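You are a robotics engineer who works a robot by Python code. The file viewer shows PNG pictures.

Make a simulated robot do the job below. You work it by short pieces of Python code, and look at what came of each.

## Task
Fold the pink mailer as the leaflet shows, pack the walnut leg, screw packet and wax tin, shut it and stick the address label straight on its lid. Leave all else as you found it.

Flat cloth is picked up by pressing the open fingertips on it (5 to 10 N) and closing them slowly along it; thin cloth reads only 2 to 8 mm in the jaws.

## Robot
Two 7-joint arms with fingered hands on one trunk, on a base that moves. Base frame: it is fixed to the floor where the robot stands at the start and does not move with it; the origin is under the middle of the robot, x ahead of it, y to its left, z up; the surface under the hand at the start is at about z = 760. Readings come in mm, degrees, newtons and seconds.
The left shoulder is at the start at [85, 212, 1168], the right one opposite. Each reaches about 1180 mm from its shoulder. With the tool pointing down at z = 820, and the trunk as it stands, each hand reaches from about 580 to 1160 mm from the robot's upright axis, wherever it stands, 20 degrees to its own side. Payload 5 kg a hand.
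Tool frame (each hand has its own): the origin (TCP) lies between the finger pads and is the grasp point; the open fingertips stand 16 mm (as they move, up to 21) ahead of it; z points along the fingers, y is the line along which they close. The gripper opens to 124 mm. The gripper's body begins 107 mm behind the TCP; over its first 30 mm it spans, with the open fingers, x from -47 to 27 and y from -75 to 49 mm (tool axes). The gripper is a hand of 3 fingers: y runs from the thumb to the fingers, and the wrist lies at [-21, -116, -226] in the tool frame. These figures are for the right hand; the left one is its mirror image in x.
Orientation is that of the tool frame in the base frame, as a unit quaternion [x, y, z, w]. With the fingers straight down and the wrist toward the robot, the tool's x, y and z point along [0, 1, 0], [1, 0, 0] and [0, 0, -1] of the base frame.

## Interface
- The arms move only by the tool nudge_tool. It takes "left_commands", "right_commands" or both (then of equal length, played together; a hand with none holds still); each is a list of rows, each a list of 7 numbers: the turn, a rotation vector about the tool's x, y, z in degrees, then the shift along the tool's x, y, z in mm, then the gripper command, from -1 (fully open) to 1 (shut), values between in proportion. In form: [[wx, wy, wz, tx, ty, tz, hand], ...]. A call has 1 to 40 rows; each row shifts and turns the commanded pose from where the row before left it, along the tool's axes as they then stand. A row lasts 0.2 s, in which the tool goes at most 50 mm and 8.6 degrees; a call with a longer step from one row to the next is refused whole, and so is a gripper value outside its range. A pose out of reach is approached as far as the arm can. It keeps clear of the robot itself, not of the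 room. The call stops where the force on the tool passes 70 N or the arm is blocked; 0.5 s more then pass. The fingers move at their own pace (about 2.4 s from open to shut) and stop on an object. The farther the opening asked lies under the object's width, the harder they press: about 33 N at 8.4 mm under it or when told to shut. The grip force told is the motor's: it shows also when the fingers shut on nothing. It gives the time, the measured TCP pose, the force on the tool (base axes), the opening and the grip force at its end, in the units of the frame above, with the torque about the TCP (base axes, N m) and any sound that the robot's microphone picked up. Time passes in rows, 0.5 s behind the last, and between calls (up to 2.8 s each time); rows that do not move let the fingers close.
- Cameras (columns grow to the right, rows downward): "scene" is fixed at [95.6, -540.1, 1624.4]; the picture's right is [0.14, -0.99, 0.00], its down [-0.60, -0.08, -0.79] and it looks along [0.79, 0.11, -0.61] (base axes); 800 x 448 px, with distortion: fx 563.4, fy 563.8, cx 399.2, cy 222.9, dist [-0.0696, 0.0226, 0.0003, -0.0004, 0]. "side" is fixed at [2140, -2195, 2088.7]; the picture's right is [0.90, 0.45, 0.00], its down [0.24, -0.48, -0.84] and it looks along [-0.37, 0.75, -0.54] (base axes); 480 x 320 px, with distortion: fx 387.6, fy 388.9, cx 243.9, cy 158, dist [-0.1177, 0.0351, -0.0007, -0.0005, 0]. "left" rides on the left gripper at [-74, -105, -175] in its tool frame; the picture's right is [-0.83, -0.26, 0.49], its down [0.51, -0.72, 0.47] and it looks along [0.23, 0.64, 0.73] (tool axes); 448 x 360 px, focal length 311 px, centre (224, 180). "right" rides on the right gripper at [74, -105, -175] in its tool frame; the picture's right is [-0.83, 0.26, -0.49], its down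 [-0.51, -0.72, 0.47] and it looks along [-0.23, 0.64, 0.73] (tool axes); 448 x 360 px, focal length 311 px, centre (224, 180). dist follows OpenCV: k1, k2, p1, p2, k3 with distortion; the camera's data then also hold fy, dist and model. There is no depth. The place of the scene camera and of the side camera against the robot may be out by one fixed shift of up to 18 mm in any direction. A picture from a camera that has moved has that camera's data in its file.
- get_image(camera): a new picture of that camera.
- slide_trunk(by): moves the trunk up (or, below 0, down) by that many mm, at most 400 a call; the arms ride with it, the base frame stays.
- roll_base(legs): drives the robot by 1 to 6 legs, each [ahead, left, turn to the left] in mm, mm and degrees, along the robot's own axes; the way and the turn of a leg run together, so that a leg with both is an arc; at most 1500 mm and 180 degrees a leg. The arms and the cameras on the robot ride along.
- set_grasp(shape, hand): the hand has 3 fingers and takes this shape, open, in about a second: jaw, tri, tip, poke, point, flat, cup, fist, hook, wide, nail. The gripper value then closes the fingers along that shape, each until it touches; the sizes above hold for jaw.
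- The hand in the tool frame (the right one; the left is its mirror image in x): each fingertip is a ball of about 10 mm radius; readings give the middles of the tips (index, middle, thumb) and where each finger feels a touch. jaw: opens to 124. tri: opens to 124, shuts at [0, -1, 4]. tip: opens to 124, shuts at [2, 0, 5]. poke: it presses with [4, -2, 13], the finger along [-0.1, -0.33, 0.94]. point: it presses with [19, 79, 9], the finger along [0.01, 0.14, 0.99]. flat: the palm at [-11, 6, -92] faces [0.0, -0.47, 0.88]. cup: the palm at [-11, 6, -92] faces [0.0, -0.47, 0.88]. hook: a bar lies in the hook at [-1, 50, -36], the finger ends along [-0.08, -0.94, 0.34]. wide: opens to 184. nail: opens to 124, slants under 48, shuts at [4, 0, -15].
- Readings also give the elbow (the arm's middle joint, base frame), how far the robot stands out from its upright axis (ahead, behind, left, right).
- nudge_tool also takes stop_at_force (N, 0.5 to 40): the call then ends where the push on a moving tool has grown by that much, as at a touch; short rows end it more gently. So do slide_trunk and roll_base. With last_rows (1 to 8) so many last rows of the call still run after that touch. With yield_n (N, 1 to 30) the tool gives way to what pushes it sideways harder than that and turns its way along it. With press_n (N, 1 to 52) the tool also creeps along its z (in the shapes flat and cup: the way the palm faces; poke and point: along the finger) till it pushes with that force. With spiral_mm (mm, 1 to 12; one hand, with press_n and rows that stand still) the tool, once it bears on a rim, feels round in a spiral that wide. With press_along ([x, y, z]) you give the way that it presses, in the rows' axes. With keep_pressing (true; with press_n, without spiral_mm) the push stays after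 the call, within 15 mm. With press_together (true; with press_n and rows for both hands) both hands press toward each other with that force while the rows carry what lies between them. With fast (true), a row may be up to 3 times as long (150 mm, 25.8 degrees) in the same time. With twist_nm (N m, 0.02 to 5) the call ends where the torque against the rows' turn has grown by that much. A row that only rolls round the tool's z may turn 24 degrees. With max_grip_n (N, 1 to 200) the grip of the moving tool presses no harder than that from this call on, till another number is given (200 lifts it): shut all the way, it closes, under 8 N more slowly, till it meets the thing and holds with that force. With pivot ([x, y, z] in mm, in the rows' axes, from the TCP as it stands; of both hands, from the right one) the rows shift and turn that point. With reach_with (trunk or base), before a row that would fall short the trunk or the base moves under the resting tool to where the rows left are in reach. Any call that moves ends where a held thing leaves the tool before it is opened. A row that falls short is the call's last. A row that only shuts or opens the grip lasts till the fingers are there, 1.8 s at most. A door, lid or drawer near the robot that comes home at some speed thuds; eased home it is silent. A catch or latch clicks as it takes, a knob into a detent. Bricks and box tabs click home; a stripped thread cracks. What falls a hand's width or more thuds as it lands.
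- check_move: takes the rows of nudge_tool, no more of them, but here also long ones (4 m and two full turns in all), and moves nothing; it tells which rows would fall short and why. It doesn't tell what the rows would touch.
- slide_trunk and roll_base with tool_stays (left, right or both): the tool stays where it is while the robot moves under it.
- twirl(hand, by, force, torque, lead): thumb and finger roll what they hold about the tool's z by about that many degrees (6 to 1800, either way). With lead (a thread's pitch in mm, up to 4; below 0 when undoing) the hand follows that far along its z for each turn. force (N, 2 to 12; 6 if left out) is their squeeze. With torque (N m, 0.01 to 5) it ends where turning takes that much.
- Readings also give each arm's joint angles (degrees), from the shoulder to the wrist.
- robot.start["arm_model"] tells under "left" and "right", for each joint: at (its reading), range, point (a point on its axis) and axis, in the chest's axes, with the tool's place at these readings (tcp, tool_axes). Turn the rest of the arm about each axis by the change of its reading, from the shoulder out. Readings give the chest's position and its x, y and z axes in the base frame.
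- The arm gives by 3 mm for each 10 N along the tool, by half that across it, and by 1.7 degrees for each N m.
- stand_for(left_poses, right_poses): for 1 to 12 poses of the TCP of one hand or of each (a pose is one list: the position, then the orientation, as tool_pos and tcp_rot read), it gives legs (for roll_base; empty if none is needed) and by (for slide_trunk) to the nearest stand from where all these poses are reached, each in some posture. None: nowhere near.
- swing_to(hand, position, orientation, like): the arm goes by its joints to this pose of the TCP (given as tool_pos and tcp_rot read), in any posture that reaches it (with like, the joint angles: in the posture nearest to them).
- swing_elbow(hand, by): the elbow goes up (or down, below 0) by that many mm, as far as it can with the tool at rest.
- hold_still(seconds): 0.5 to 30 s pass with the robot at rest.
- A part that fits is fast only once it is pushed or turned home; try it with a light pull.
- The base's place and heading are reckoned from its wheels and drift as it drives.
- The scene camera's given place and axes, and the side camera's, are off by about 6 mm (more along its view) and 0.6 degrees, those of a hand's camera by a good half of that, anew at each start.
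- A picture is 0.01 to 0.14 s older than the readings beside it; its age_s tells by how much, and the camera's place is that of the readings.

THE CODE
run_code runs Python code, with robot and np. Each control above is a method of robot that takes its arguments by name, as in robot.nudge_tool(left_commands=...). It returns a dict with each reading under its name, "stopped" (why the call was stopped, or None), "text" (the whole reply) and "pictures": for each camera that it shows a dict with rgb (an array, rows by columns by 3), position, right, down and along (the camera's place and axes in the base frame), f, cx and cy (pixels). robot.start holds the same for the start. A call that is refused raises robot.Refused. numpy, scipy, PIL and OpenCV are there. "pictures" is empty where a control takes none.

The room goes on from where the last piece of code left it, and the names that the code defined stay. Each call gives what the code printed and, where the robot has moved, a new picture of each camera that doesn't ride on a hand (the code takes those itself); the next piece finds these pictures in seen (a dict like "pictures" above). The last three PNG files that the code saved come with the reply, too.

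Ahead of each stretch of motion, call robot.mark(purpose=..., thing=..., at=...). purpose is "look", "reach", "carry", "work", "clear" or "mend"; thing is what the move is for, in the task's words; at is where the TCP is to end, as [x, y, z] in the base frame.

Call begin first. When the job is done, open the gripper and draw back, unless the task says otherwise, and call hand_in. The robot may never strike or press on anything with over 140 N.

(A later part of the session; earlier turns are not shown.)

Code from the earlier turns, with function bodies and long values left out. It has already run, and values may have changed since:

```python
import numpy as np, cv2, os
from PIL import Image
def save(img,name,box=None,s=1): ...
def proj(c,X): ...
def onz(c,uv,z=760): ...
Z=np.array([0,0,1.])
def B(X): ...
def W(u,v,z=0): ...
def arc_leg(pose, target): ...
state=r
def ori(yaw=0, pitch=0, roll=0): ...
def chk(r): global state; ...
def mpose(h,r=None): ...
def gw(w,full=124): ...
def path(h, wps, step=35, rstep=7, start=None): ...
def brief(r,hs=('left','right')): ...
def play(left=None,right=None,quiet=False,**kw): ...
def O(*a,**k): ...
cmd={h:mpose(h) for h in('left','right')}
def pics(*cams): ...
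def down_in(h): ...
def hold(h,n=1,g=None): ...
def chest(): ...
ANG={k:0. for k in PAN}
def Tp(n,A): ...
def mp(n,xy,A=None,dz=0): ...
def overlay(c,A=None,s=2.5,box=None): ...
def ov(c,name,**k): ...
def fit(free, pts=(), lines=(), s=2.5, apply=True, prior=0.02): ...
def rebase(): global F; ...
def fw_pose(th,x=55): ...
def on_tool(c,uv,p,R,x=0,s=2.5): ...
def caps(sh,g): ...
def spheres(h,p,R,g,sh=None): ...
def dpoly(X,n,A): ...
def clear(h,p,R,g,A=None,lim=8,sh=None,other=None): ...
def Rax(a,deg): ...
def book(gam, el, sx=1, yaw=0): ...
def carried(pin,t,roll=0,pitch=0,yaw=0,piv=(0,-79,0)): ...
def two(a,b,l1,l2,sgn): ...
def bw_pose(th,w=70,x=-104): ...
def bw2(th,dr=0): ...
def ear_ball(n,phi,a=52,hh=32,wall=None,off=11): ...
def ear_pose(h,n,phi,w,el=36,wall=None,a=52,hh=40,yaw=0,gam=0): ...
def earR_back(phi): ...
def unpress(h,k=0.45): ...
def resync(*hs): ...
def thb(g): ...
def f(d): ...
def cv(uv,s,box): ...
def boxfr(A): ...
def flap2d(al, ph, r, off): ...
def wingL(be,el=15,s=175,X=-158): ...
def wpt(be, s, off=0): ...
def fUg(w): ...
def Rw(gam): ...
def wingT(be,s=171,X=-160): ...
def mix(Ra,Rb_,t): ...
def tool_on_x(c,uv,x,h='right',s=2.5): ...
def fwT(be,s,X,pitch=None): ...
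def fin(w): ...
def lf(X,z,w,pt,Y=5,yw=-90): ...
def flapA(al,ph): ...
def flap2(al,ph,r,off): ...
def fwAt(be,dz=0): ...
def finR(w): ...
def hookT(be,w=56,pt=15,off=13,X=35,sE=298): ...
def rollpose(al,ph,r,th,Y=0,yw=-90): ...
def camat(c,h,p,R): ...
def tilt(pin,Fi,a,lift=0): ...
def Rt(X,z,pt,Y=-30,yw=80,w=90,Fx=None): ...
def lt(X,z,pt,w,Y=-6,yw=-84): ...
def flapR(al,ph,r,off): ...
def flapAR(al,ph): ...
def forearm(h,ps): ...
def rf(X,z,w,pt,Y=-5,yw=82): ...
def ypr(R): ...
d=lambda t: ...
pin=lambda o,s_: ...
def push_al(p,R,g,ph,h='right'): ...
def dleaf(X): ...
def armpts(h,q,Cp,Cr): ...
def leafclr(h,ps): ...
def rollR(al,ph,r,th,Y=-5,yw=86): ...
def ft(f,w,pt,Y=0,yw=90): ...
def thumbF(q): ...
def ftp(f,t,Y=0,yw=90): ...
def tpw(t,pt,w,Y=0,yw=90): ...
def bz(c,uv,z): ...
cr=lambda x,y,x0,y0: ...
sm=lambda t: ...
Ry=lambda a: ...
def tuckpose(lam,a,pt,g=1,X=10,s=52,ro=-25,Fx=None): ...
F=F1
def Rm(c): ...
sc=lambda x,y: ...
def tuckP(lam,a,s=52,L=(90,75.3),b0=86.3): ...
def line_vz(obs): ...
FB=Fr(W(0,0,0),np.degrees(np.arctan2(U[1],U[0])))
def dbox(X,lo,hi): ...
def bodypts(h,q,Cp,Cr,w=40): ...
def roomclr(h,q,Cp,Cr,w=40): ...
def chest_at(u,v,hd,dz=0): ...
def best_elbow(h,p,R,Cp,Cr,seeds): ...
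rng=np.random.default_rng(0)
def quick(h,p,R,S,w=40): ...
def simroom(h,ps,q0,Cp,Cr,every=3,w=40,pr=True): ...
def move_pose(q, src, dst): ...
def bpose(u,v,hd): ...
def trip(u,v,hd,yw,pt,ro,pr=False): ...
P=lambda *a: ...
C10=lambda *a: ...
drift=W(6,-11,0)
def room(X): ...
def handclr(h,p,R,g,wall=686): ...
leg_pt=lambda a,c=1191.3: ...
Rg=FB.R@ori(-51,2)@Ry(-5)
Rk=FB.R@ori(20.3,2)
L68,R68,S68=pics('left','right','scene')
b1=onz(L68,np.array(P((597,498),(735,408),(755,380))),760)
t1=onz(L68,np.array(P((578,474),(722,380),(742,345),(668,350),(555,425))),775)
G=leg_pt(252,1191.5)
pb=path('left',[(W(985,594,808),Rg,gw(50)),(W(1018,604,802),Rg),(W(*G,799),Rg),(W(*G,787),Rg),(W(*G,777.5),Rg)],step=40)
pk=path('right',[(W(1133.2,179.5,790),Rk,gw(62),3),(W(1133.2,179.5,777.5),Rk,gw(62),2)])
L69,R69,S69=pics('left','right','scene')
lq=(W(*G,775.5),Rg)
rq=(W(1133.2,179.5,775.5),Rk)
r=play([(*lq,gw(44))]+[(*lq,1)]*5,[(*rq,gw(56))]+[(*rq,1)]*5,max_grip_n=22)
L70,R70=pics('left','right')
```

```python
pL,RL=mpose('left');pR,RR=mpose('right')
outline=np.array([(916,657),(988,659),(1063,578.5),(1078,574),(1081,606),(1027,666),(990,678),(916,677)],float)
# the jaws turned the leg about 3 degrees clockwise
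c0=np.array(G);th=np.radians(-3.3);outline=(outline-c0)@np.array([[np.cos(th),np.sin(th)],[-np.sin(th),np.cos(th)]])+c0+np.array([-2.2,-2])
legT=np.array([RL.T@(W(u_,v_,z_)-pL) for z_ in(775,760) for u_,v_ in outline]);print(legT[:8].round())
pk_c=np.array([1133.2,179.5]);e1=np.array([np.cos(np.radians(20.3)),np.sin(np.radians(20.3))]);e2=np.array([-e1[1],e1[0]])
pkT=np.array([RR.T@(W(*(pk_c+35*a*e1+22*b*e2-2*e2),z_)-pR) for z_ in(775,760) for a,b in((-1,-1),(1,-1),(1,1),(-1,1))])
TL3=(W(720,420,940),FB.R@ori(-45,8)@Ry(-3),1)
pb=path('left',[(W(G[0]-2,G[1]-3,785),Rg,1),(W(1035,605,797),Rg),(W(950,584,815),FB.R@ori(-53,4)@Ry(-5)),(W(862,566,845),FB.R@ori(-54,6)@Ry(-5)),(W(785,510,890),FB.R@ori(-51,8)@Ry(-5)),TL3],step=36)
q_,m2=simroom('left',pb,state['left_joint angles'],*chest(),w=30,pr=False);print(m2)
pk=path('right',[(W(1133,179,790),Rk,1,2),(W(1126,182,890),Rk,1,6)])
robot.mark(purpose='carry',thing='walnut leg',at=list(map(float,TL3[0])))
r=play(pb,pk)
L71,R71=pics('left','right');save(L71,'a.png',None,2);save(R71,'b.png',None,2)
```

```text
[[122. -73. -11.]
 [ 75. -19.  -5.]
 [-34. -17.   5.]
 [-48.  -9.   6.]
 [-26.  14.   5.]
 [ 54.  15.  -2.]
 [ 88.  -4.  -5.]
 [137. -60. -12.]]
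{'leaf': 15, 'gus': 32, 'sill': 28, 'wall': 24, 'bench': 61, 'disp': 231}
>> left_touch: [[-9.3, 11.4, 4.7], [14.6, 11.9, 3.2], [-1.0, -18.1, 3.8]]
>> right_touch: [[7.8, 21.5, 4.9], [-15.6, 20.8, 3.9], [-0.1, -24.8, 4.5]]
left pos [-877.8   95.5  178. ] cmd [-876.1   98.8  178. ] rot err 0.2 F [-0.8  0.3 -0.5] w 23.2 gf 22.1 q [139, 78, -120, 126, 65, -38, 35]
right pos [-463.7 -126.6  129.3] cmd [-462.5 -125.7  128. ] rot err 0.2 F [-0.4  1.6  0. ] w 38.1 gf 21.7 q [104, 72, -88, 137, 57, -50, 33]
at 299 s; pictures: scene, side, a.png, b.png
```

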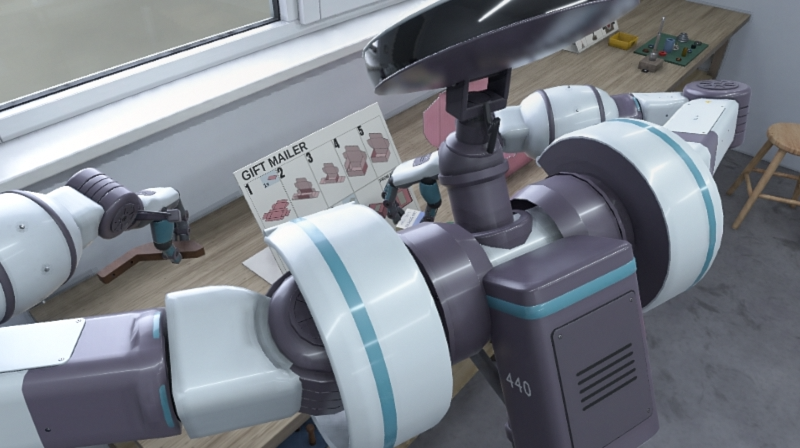

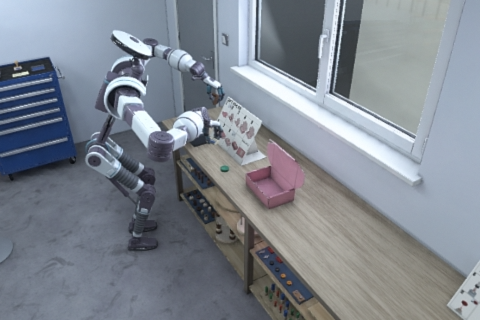

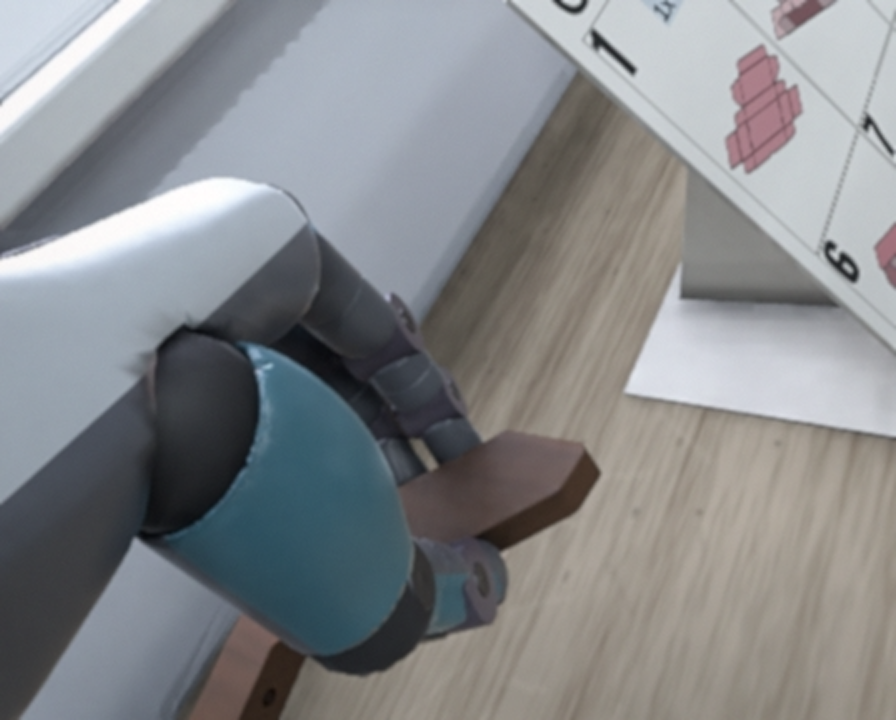

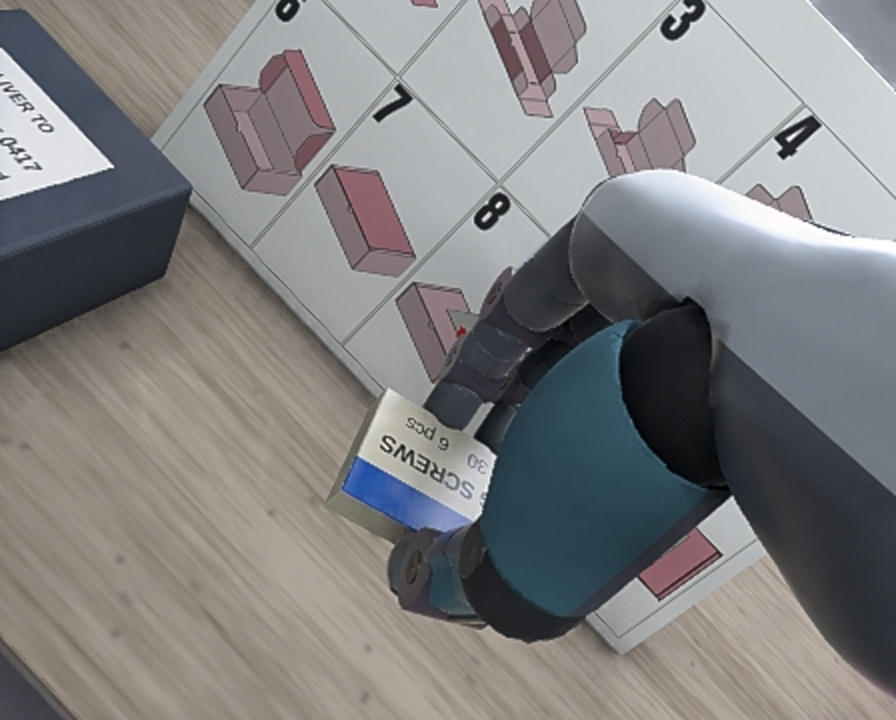

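```python
S71=pics('scene')[0]
def ovpts(c,polys,name,s=2.5,box=None,shift=0):
    im=cv2.resize(c['rgb'],None,fx=s,fy=s,interpolation=cv2.INTER_CUBIC).copy()
    for Pq in polys:
        uv=(proj(c,np.array(Pq)-shift)+.5)*s-.5;cv2.polylines(im,[np.round(uv*16).astype(np.int32)],True,(0,255,0),1,cv2.LINE_AA,4)
    if box: im=im[int(box[1]*s):int(box[3]*s),int(box[0]*s):int(box[2]*s)]
    Image.fromarray(im).save(name)
pL,RL=mpose('left');Lw=pL+legT@RL.T
ovpts(S71,[Lw[:8],Lw[8:]],'a.png',7,(80,200,230,300),drift);ovpts(L71,[Lw[:8],Lw[8:]],'b.png',2)
cur=np.array(state['robot x, y, heading']);Pa=bpose(810,-445,41);P1=bpose(1596,-470,55.6)
ql,qr=np.array(state['left_joint angles']),np.array(state['right_joint angles'])
for a_,b_ in((cur,Pa),(Pa,P1)):
  for t in np.linspace(0,1,6):
    bp=a_+(b_-a_)*t;ub=B(np.r_[bp[:2],0]);C=chest_at(ub[0],ub[1],bp[2]);Lm_=np.array([move_pose((x,np.eye(3),1),cur,bp)[0] for x in Lw])
    print(ub.round()[:2],min(roomclr('left',ql,*C).values()),min(roomclr('right',qr,*C,66).values()),int(min(v.min() for v in room(Lm_).values())),end=' | ')
robot.mark(purpose='carry',thing='walnut leg',at=list(map(float,move_pose((pL,RL,1),cur,P1)[0])))
r=chk(robot.roll_base(legs=[arc_leg(cur,Pa),arc_leg(Pa,P1)]))
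for h in('left','right'): cmd[h]=mpose(h,r)
print(r['robot x, y, heading'],B(np.r_[r['robot x, y, heading'][:2],0]).round());brief(r)
L72,R72,S72=pics('left','right','scene');ov(R72,'c.png',s=2.5)
```

```text
[ 774. -279.] 107 103 120 | [ 781. -312.] 102 129 118 | [ 788. -345.] 105 155 119 | [ 796. -379.] 113 167 103 | [ 803. -412.] 128 168 96 | [ 810. -445.] 146 168 95 | [ 810. -445.] 146 168 95 | [ 967. -450.] 98 168 67 | [1124. -455.] 108 168 67 | [1282. -460.] 120 168 67 | [1439. -465.] 133 168 113 | [1596. -470.] 157 168 131 | >> left_touch: [[-10.0, 11.8, 4.2], [15.5, 10.5, 4.8], [0.1, -18.1, 4.1]]
>> right_touch: [[7.9, 20.2, 5.2], [-14.9, 21.4, 5.6], [-0.1, -23.5, 3.7]]
[1094.0, -1243.8, 55.4] [1591. -461.    0.]
left pos [-258.  -113.2  179.5] cmd [-258.  -113.2  179.5] rot err 0.0 F [ 0.6 -0.5 -1.6] w 21.4 gf 21.9 q [139, 78, -120, 127, 65, -38, 35]
right pos [ 203.3 -201.2  130.4] cmd [ 203.3 -201.2  130.4] rot err 0.0 F [ 0.2 -0.2  0. ] w 37.1 gf 22.3 q [104, 72, -87, 137, 57, -50, 33]
at 307 s; pictures: scene, side, a.png, b.png, c.png
```

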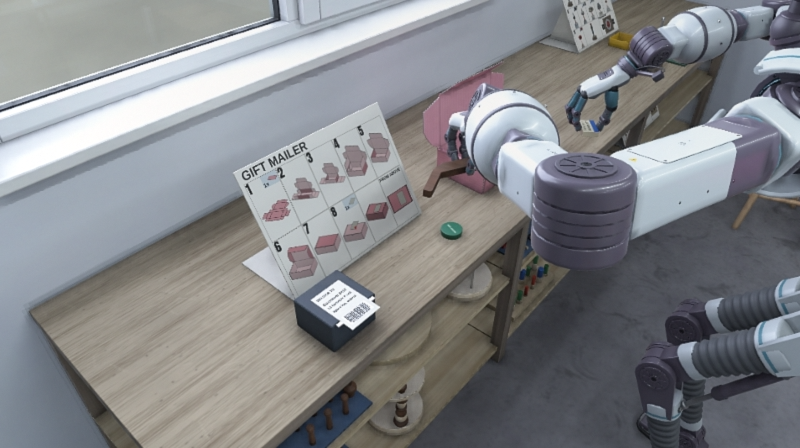

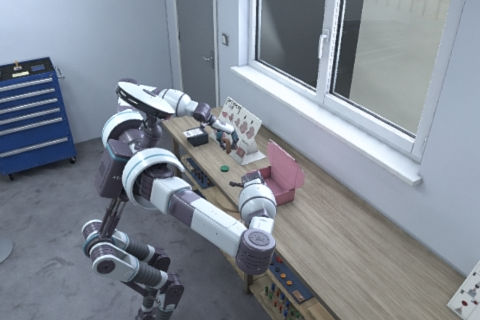

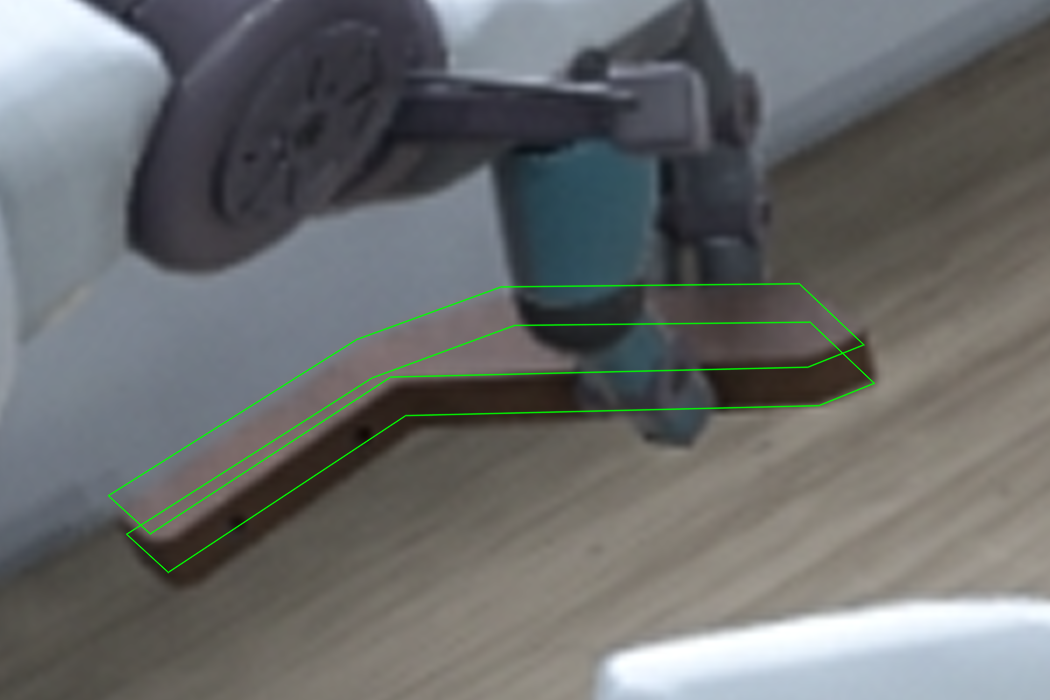

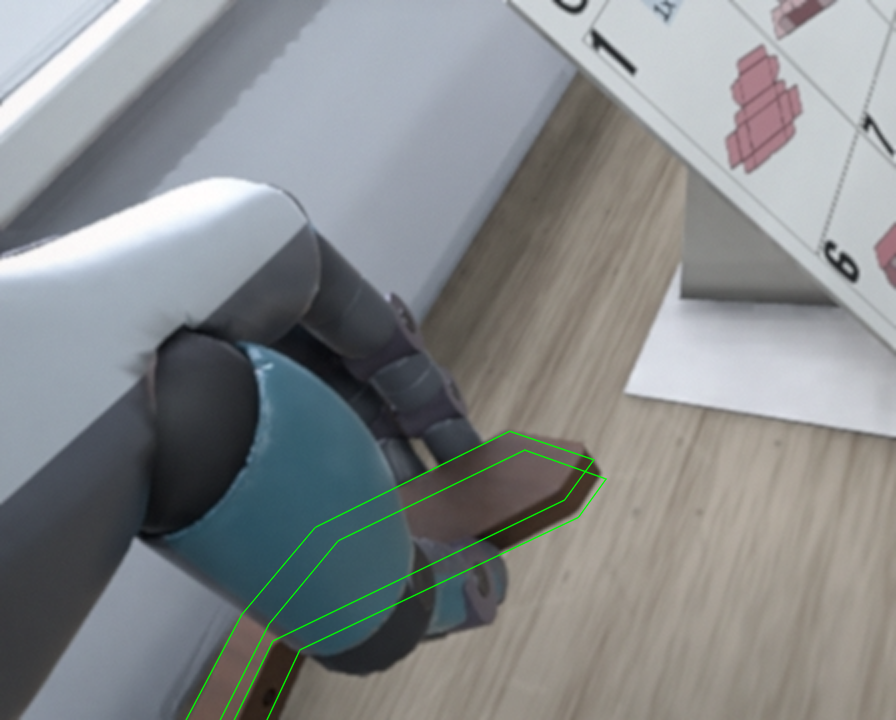

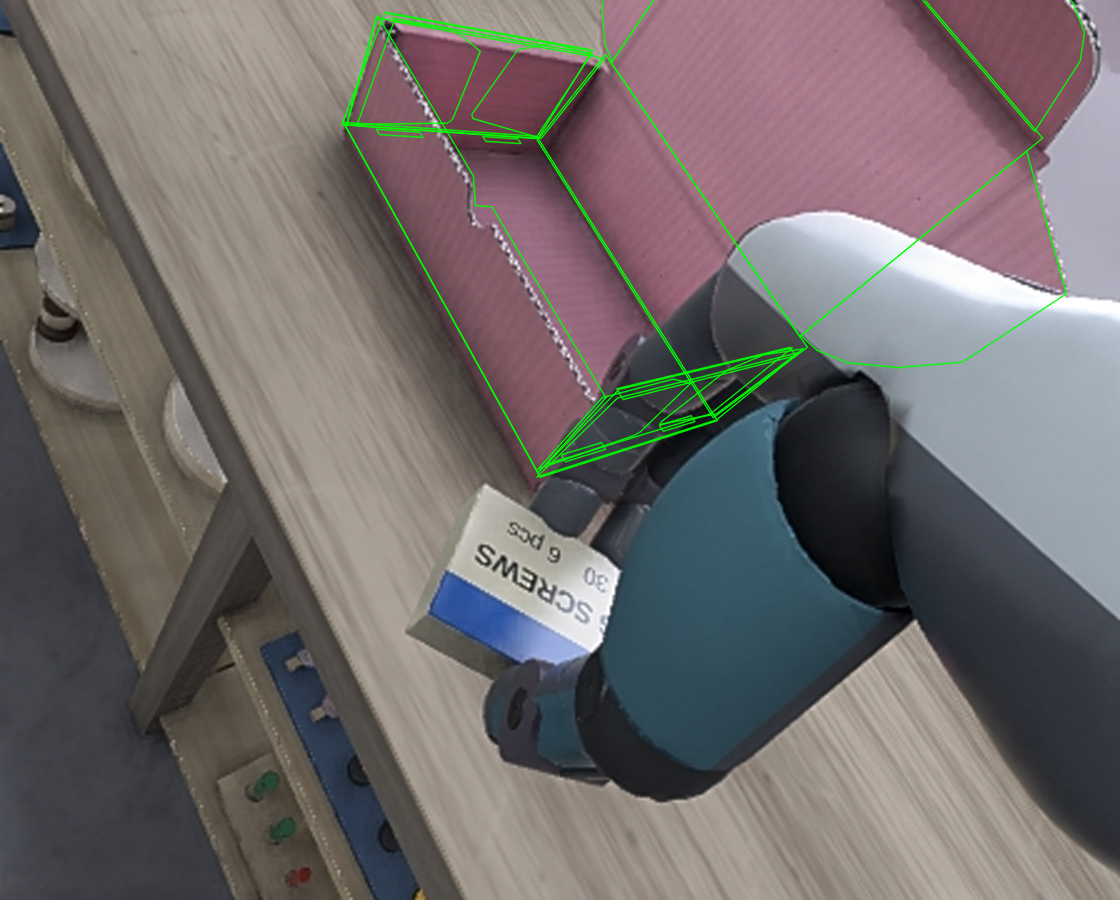

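```python
ov(L72,'a.png',s=2.5);save(R72,'b.png',(130,0,290,205),5)
```

```text
at 307 s; pictures: a.png, b.png
```

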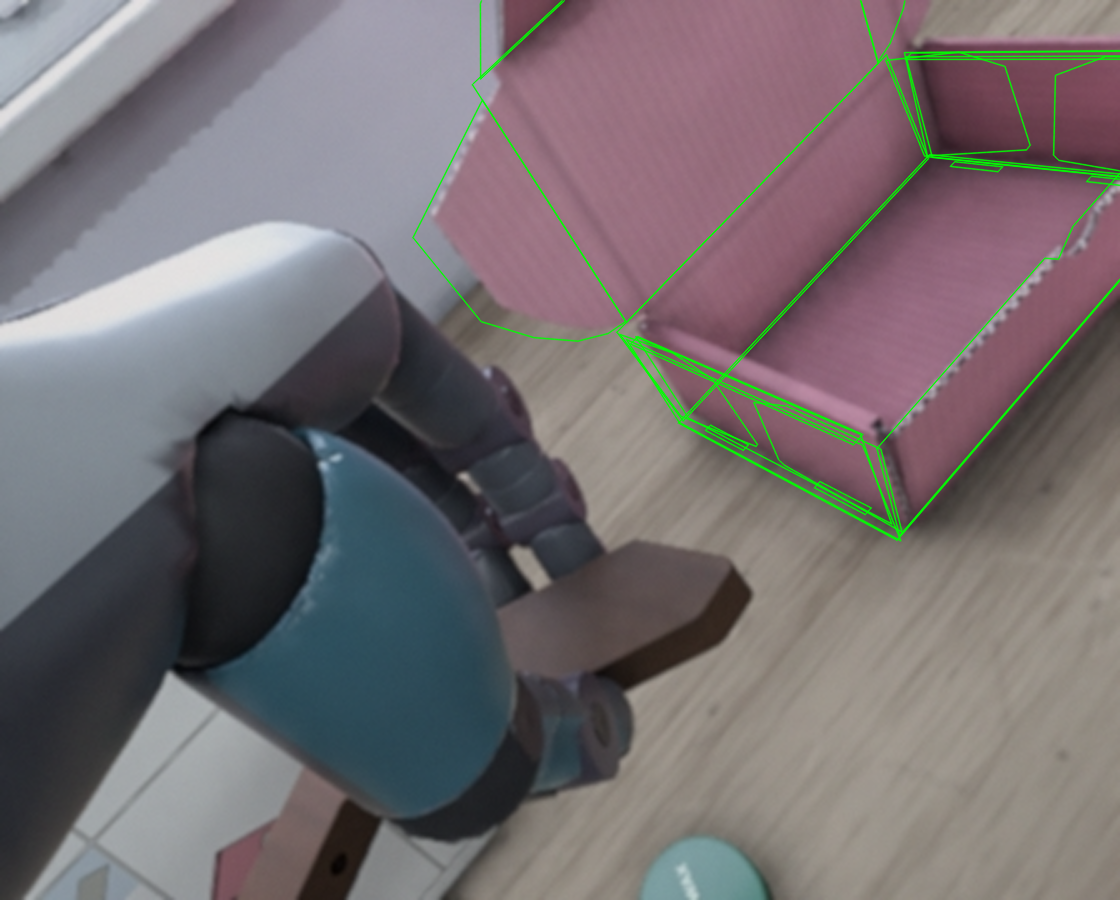

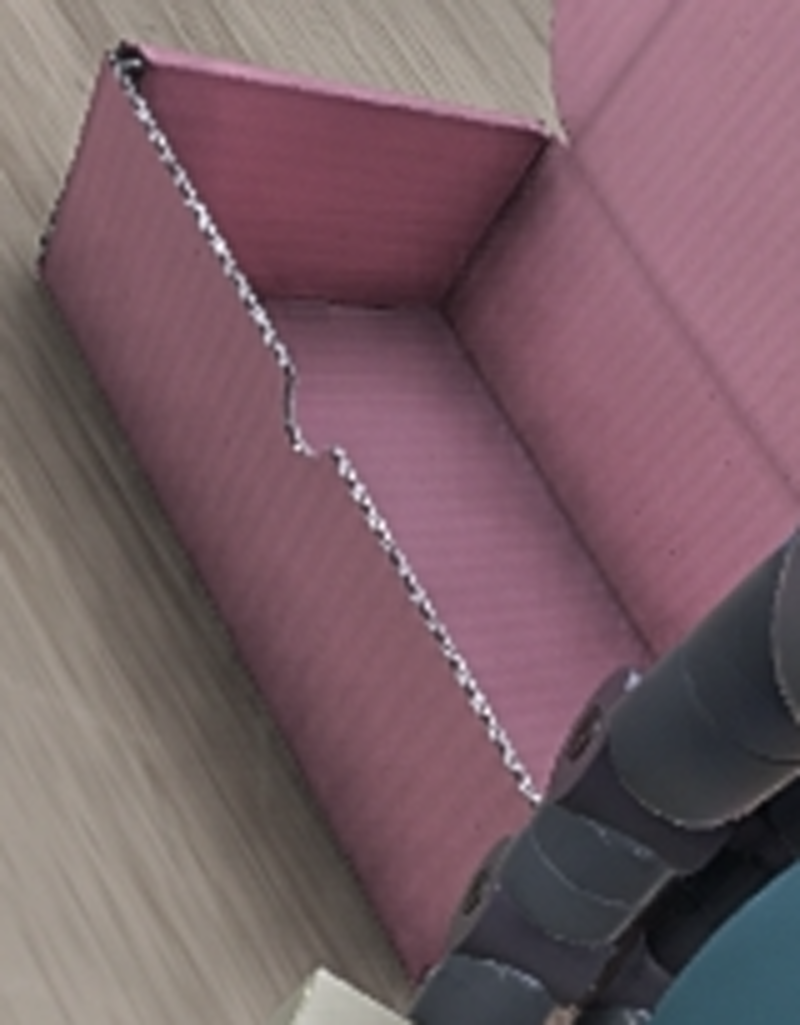

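```python
c5=lambda x,y:cv((x,y),5,(130,0,290,205))
pts=[(L72,'base',(-126,-80),(910,517)),(L72,'fw',(-123,-154),(893,432)),(L72,'base',(-126,80),(700,407)),(L72,'lid',(-115,310),(497,72)),(L72,'wL',(-181,278),(433,215)),(L72,'fw',(0,-144),(1080,250)),
(R72,'base',(-126,-80),c5(40,272)),(R72,'fw',(-123,-154),c5(115,58)),(R72,'fw',(0,-144),c5(303,450)),(R72,'base',(-119,78),c5(442,305)),(R72,'base',(126,-80),c5(415,985)),(R72,'bw',(-123,156),c5(563,140)),(R72,'lid',(115,310),(1048,160))]
Fprev=F;fit(['x','y','yaw','bw','lid','fw'],pts);rebase();drift=F.o-Fprev.o;print('drift',B(drift).round(1),F.ang)
Tin=B(onz(L72,np.array(P((702,838),(640,890),(765,885))),775));print(Tin.round())
from matplotlib.path import Path as MP
```

```text
{'x': 11.3, 'y': -5.0, 'yaw': -1.7, 'bw': 84.9, 'lid': 1.5, 'fw': 84.9} res [ 1.2  4.4 -0.4  0.4 -2.8  0.1 -0.2 -3.8  0.9  0.6  0.4 -1.4  0.3 -1.2
  0.1 -1.  -0.2 -2.3  0.5  1.8  0.7  1.5  0.6 -1.4  3.2 -0.8]
drift [11.1 -5.4  0. ] -36.05274189973398
[[1304.  196.  775.]
 [1272.  203.  775.]
 [1309.  166.  775.]]
Traceback (most recent call last):
  File "code186", line 6, in <module>
    from matplotlib.path import Path as MP
ModuleNotFoundError: No module named 'matplotlib'
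at 307 s; pictures: none, as the robot has not moved
```

```python
from scipy.optimize import minimize
def sdpoly(Pt,poly):
    Pt=np.atleast_2d(Pt)[:,:2];a=poly;b=np.roll(poly,-1,0);ab=b-a;ap=Pt[:,None]-a[None]
    t=np.clip((ap*ab).sum(2)/(ab*ab).sum(1),0,1);d_=np.linalg.norm(ap-t[...,None]*ab,axis=2).min(1)
    cr=((a[:,1]>Pt[:,1:2])!=(b[:,1]>Pt[:,1:2]))&(Pt[:,0:1]<ab[:,0]*(Pt[:,1:2]-a[:,1])/(ab[:,1]+1e-9)+a[:,0]);return np.where(cr.sum(1)%2==1,-d_,d_)
def toolsph(h,w):
    out=[];sx=1 if h=='right' else -1
    for n_,a,b,r_ in caps('jaw',gw(w)):
        if n_ in('index','middle','thumb'):
            for t in np.linspace(0,1,5): out.append(np.r_[(np.array(a)+(np.array(b)-np.array(a))*t)*[sx,1,1],r_])
    return np.array(out)
TS={k:toolsph(*k) for k in(('left',38),('right',54),('left',62))}
def wallclr(X,rr):
    dz=np.maximum(X[:,2]-76,0);z=np.minimum(X[:,2],76)
    ds=[np.hypot(np.maximum(118-np.abs(X[:,0]),0),dz)+np.minimum(118-np.abs(X[:,0]),0)*(dz==0),np.hypot(np.maximum(X[:,1]+78+0.1*z,0),dz)+np.minimum(X[:,1]+78+0.1*z,0)*(dz==0),78+0.1*X[:,2]-X[:,1]]
    return min((d_-rr).min() for d_ in ds)
def itemclr(X,rr,poly):
    d_=sdpoly(X,poly);dz=np.maximum(X[:,2]-15,0);return (np.where(dz>0,np.hypot(np.maximum(d_,0),dz),d_)-rr).min()
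dens=lambda poly:np.concatenate([poly+(np.roll(poly,-1,0)-poly)*t for t in(0,.25,.5,.75)])
def layout(x,det=False):
    Rl_=ori(x[2],2)@Ry(-5);Rr_=ori(x[5],2);Rt_=ori(x[8],2);pl_=np.array([x[0],x[1],16]);pr_=np.array([x[3],x[4],16]);pt_=np.array([x[6],x[7],16])
    leg=(pl_+legT[:8]@Rl_.T)[:,:2];pk=(pr_+pkT[:4]@Rr_.T)[:,:2];tin=pt_[:2]+26*np.c_[np.cos(np.arange(16)*np.pi/8),np.sin(np.arange(16)*np.pi/8)]
    H=[(p_+TS[k][:,:3]@R_.T,TS[k][:,3]) for p_,R_,k in((pl_,Rl_,('left',38)),(pr_,Rr_,('right',54)),(pt_,Rt_,('left',62)))];al=np.r_[leg,pk,tin]
    c=dict(h1=wallclr(*H[0]),h2=wallclr(*H[1]),h3=wallclr(*H[2]),h2leg=itemclr(*H[1],leg),h3leg=itemclr(*H[2],leg),h3pk=itemclr(*H[2],pk),pkleg=sdpoly(dens(pk),leg).min(),tinleg=sdpoly(tin,leg).min(),tinpk=sdpoly(tin,pk).min(),side=110-np.abs(al[:,0]).max(),front=al[:,1].min()+72,back=78-al[:,1].max())
    return ({k:round(float(v),1) for k,v in c.items()},leg,pk,tin) if det else -min(c.values())
best=[]
for x0 in([53,20,-20,-30,-30,90,45,-35,-90],[48,22,-12,40,-33,80,-42,-32,-80],[53,-25,-20,-60,45,80,45,40,-80],[53,20,-20,-25,-28,60,45,-35,-60],[53,20,-20,25,-33,60,-45,-25,-50],[53,20,-20,-25,-28,100,45,-35,-100]):
    s_=minimize(layout,x0,method='Powell',options=dict(maxiter=25,xtol=.3,ftol=.01));s_=minimize(layout,s_.x,method='Nelder-Mead',options=dict(maxfev=2500,adaptive=True));best.append(s_.x);print(round(-s_.fun,1),s_.x.round().tolist())
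```

```text
4.4 [45.0, 12.0, -23.0, -41.0, -34.0, 90.0, 37.0, -37.0, -112.0]
1.0 [48.0, 18.0, -6.0, 30.0, -37.0, 90.0, -44.0, -45.0, -77.0]
2.0 [65.0, -18.0, -17.0, -48.0, 39.0, 90.0, 37.0, 50.0, -97.0]
0.6 [44.0, 17.0, -17.0, -20.0, -30.0, 55.0, 46.0, -45.0, -77.0]
6.7 [61.0, 14.0, -43.0, 11.0, -31.0, 90.0, -57.0, -13.0, -39.0]
6.5 [50.0, 11.0, -28.0, -42.0, -28.0, 90.0, 38.0, -39.0, -108.0]
at 307 s; pictures: none, as the robot has not moved
```

```python
xb=best[4]
for i in range(6):
    s_=minimize(layout,xb+rng.normal(0,2.5,9),method='Nelder-Mead',options=dict(maxfev=2500,adaptive=True))
    if s_.fun<layout(xb): xb=s_.x
c_,leg2,pk2,tin2=layout(xb,True);print(xb.round(),c_)
im=np.full((560,800,3),255,np.uint8);f2=lambda p:np.round(np.c_[400+3*p[:,0],280-3*p[:,1]]).astype(np.int32)
for poly,col in((np.array([(-118,-78),(118,-78),(118,78),(-118,78)]),(255,0,120)),(leg2,(120,60,0)),(pk2,(0,0,255)),(tin2,(0,150,0))): cv2.polylines(im,[f2(poly)],True,col,2)
Image.fromarray(im).save('a.png')
qLeg=(F.w((xb[0],xb[1],15.5)),O(xb[2],2)@Ry(-5),1);qPk=(F.w((xb[3],xb[4],15.5)),O(xb[5],2),1);qTin=(F.w((xb[6],xb[7],15.5)),O(xb[8],2),1)
ANG.update(tuck=52)
for h,q,w in(('left',qLeg,38),('right',qPk,54),('left',qTin,62)):
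    for dz in(0,60,90): print(h,dz,{k:v for k,v in clear(h,q[0]+Z*dz,q[1],gw(w),None,20).items() if 'base' not in k and 'table' not in k})
```

```text
[ 60.  14. -43.   8. -31.  90. -60. -13. -38.] {'h1': 7.5, 'h2': 29.5, 'h3': 7.5, 'h2leg': 13.9, 'h3leg': 7.5, 'h3pk': 7.5, 'pkleg': 7.5, 'tinleg': 32.3, 'tinpk': 21.7, 'side': 20.6, 'front': 7.5, 'back': 7.7}
left 0 {'middle/bw': 7, 'middle/lid': 11, 'palm/lid': 15, 'index/eBR': 12, 'index/oR': 15, 'index/sR': 12, 'index/iR': 9}
left 60 {'middle/lid': 11, 'palm/lid': 19}
left 90 {'middle/lid': 13}
right 0 {'wrist/tuck': -5}
right 60 {'wrist/tuck': -4}
right 90 {'heel/tuck': 18, 'wrist/tuck': 16}
left 0 {'thumb/fw': 7, 'thumb/eFL': 12, 'thumb/oL': 14, 'thumb/sL': 8, 'thumb/iL': 8}
left 60 {}
left 90 {}
at 307 s; pictures: a.png
```

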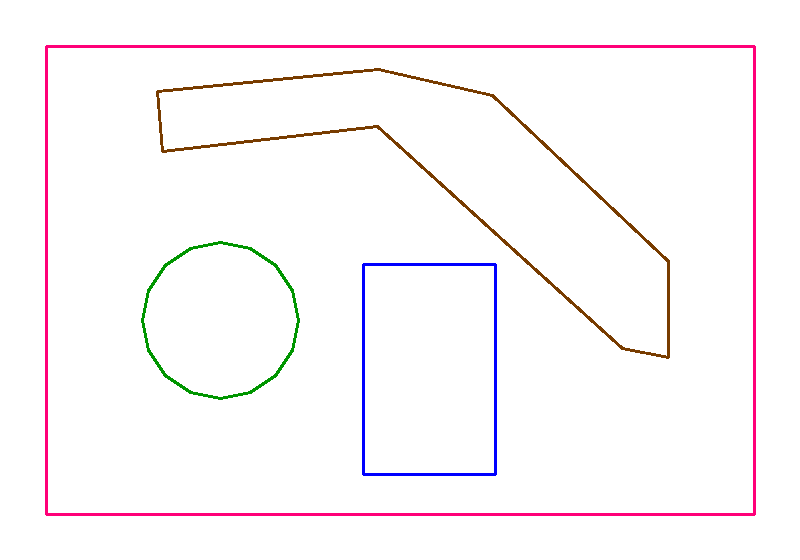

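```python
Rq_=qLeg[1]
pa=path('left',[(F.w((-110,-70,150)),mix(cmd['left'][1],Rq_,0.5),1),(F.w((10,-25,128)),Rq_),(F.w((52,3,112)),Rq_)],step=38)
q_,m2=simroom('left',pa,state['left_joint angles'],*chest(),w=30,every=4);
for q in pa[-5:]: print(clear('left',q[0],q[1],gw(31),None,20,other=('right',*cmd['right'],gw(44))),F.l(q[0]+legT@q[1].T).min(0).round(),F.l(q[0]+legT@q[1].T).max(0).round())
robot.mark(purpose='carry',thing='walnut leg',at=list(map(float,qLeg[0])))
r=play(pa,None)
L73,R73=pics('left','right');pL,RL=mpose('left');Lw=pL+legT@RL.T
ov(L73,'a.png',s=2.5);ov(R73,'b.png',s=2.5);ovpts(R73,[Lw[:8],Lw[8:]],'c.png',2.5)
```

```text
0 [1362.0, 195.0, 936.0] [137, 74, -119, 126, 63, -37, 38] 0.0 elbow [940.0, -200.0, 1242.0] {}
   4 [1489.0, 224.0, 912.0] [133, 56, -117, 120, 62, -36, 45] 0.0 elbow [1015.0, -75.0, 1258.0] {}
   8 [1612.0, 261.0, 890.0] [130, 39, -116, 108, 73, -33, 36] 0.0 elbow [1122.0, 21.0, 1262.0] {}
   10 [1656.0, 287.0, 874.0] [127, 33, -115, 102, 73, -32, 37] 0.0 elbow [1167.0, 48.0, 1251.0] {}
{} [-195.  -84.  121.] [-18.   4. 137.]
{} [-163.  -75.  116.] [ 11.  18. 132.]
{} [-131.  -65.  110.] [ 39.  32. 126.]
{} [-110.  -51.  102.] [ 60.  46. 118.]
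{} [-89. -37.  94.] [ 81.  60. 110.]
>> left_touch: [[-9.3, 11.5, 4.6], [15.4, 11.6, 5.5], [0.2, -17.6, 3.8]]
>> right_touch: [[8.1, 21.1, 5.1], [-14.8, 19.8, 4.7], [1.1, -23.4, 3.6]]
left pos [ 50.6   3.1 110.8] cmd [ 52.   3. 112.] rot err 0.3 F [-0.8 -0.8 -0.3] w 21.1 gf 22.0 q [128, 33, -115, 102, 74, -31, 37]
right pos [ 197.3 -190.9  130.7] cmd [ 197.6 -190.5  130.4] rot err 0.1 F [ 0.1  1.1 -0.2] w 37.1 gf 21.6 q [104, 72, -87, 137, 57, -51, 33]
at 310 s; pictures: scene, side, a.png, b.png, c.png
```

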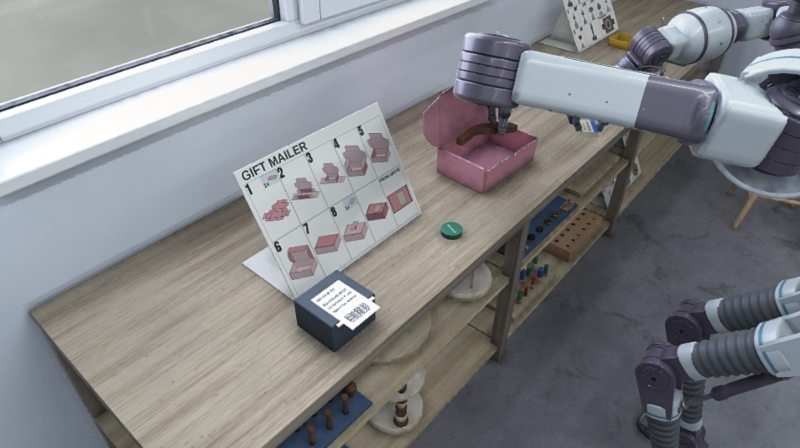

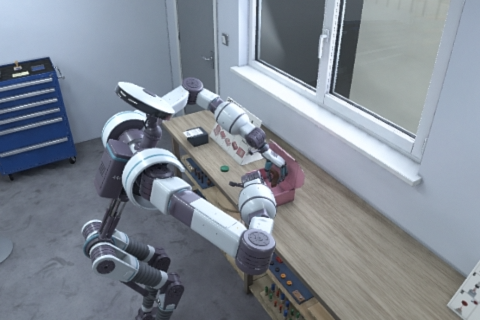

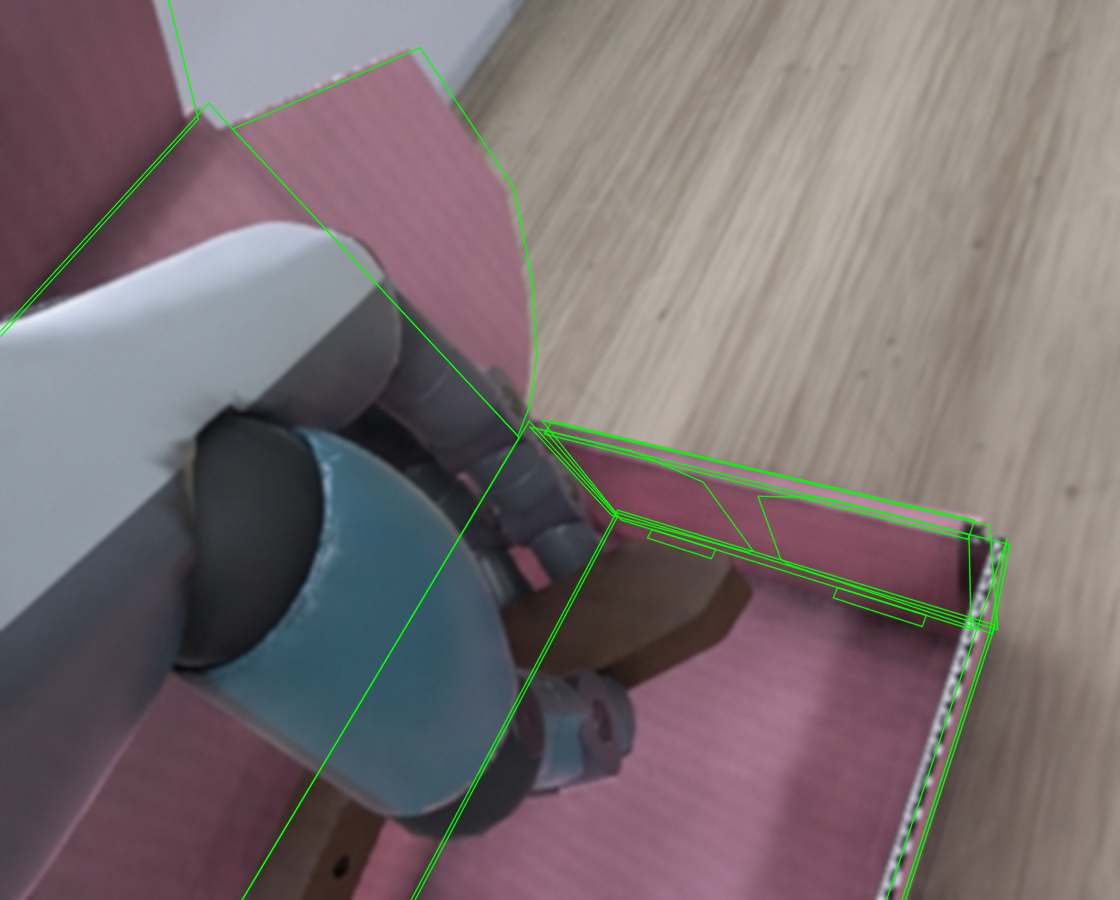

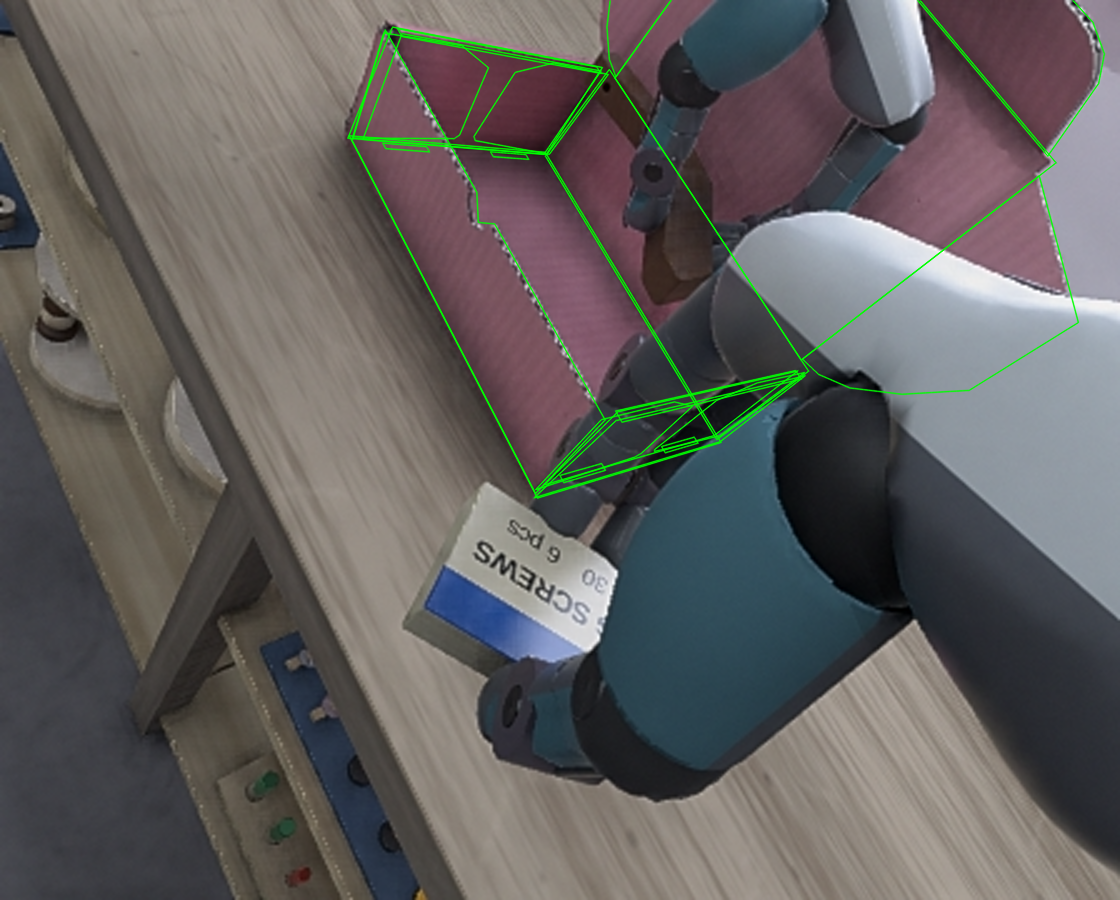

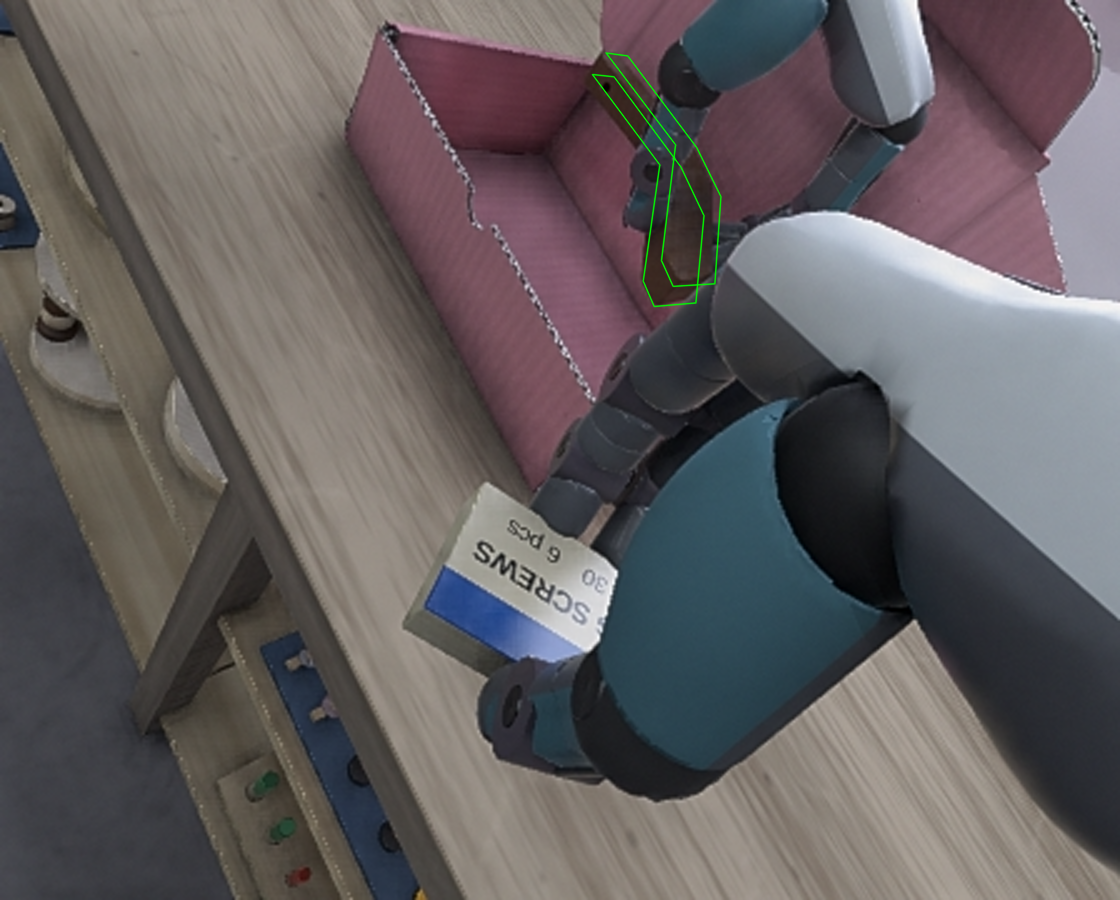

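```python
pa=path('left',[(F.w((57,11,75)),Rq_,1),(F.w((58,13,42)),Rq_),(F.w((58,13,25)),Rq_),(F.w((58,13,19.5)),Rq_),(F.w((58,13,17.3)),Rq_)],step=40)
r=play(pa,None)
r=play(hold('left',1,gw(40)),None)
L74,R74=pics('left','right');ov(L74,'a.png',s=2.5)
```

```text
>> left_touch: [[-8.4, 12.1, 5.7], [15.9, 10.6, 4.6], [-0.3, -18.0, 4.1]]
>> right_touch: [[8.2, 20.9, 5.3], [-15.5, 20.0, 5.9], [0.2, -23.8, 4.0]]
left pos [58.7 12.2 17.7] cmd [58.  13.  17.3] rot err 0.3 F [-0.2 -0.5  3. ] w 21.1 gf 21.9 q [121, 30, -117, 96, 66, -27, 40]
right pos [ 197.3 -191.   130.9] cmd [ 197.6 -190.5  130.4] rot err 0.1 F [0.1 0.4 0.2] w 36.8 gf 22.7 q [104, 72, -87, 137, 57, -51, 33]
>> left_touch: [[-9.7, 13.9, 4.7], -, [3.4, -23.1, 10.4]]
>> right_touch: [[8.8, 20.9, 4.7], [-15.2, 20.2, 5.9], [0.1, -25.1, 3.3]]
left pos [57.7 11.5 15.5] cmd [58.  13.  17.3] rot err 0.2 F [-0.2 -0.2  0.1] w 38.0 gf 0.0 q [121, 30, -117, 96, 66, -27, 40]
right pos [ 196.7 -192.2  129.3] cmd [ 197.6 -190.5  130.4] rot err 0.1 F [-0.  -0.3 -0.4] w 35.7 gf 22.3 q [104, 72, -87, 137, 57, -51, 33]
at 314 s; pictures: scene, side, a.png
```

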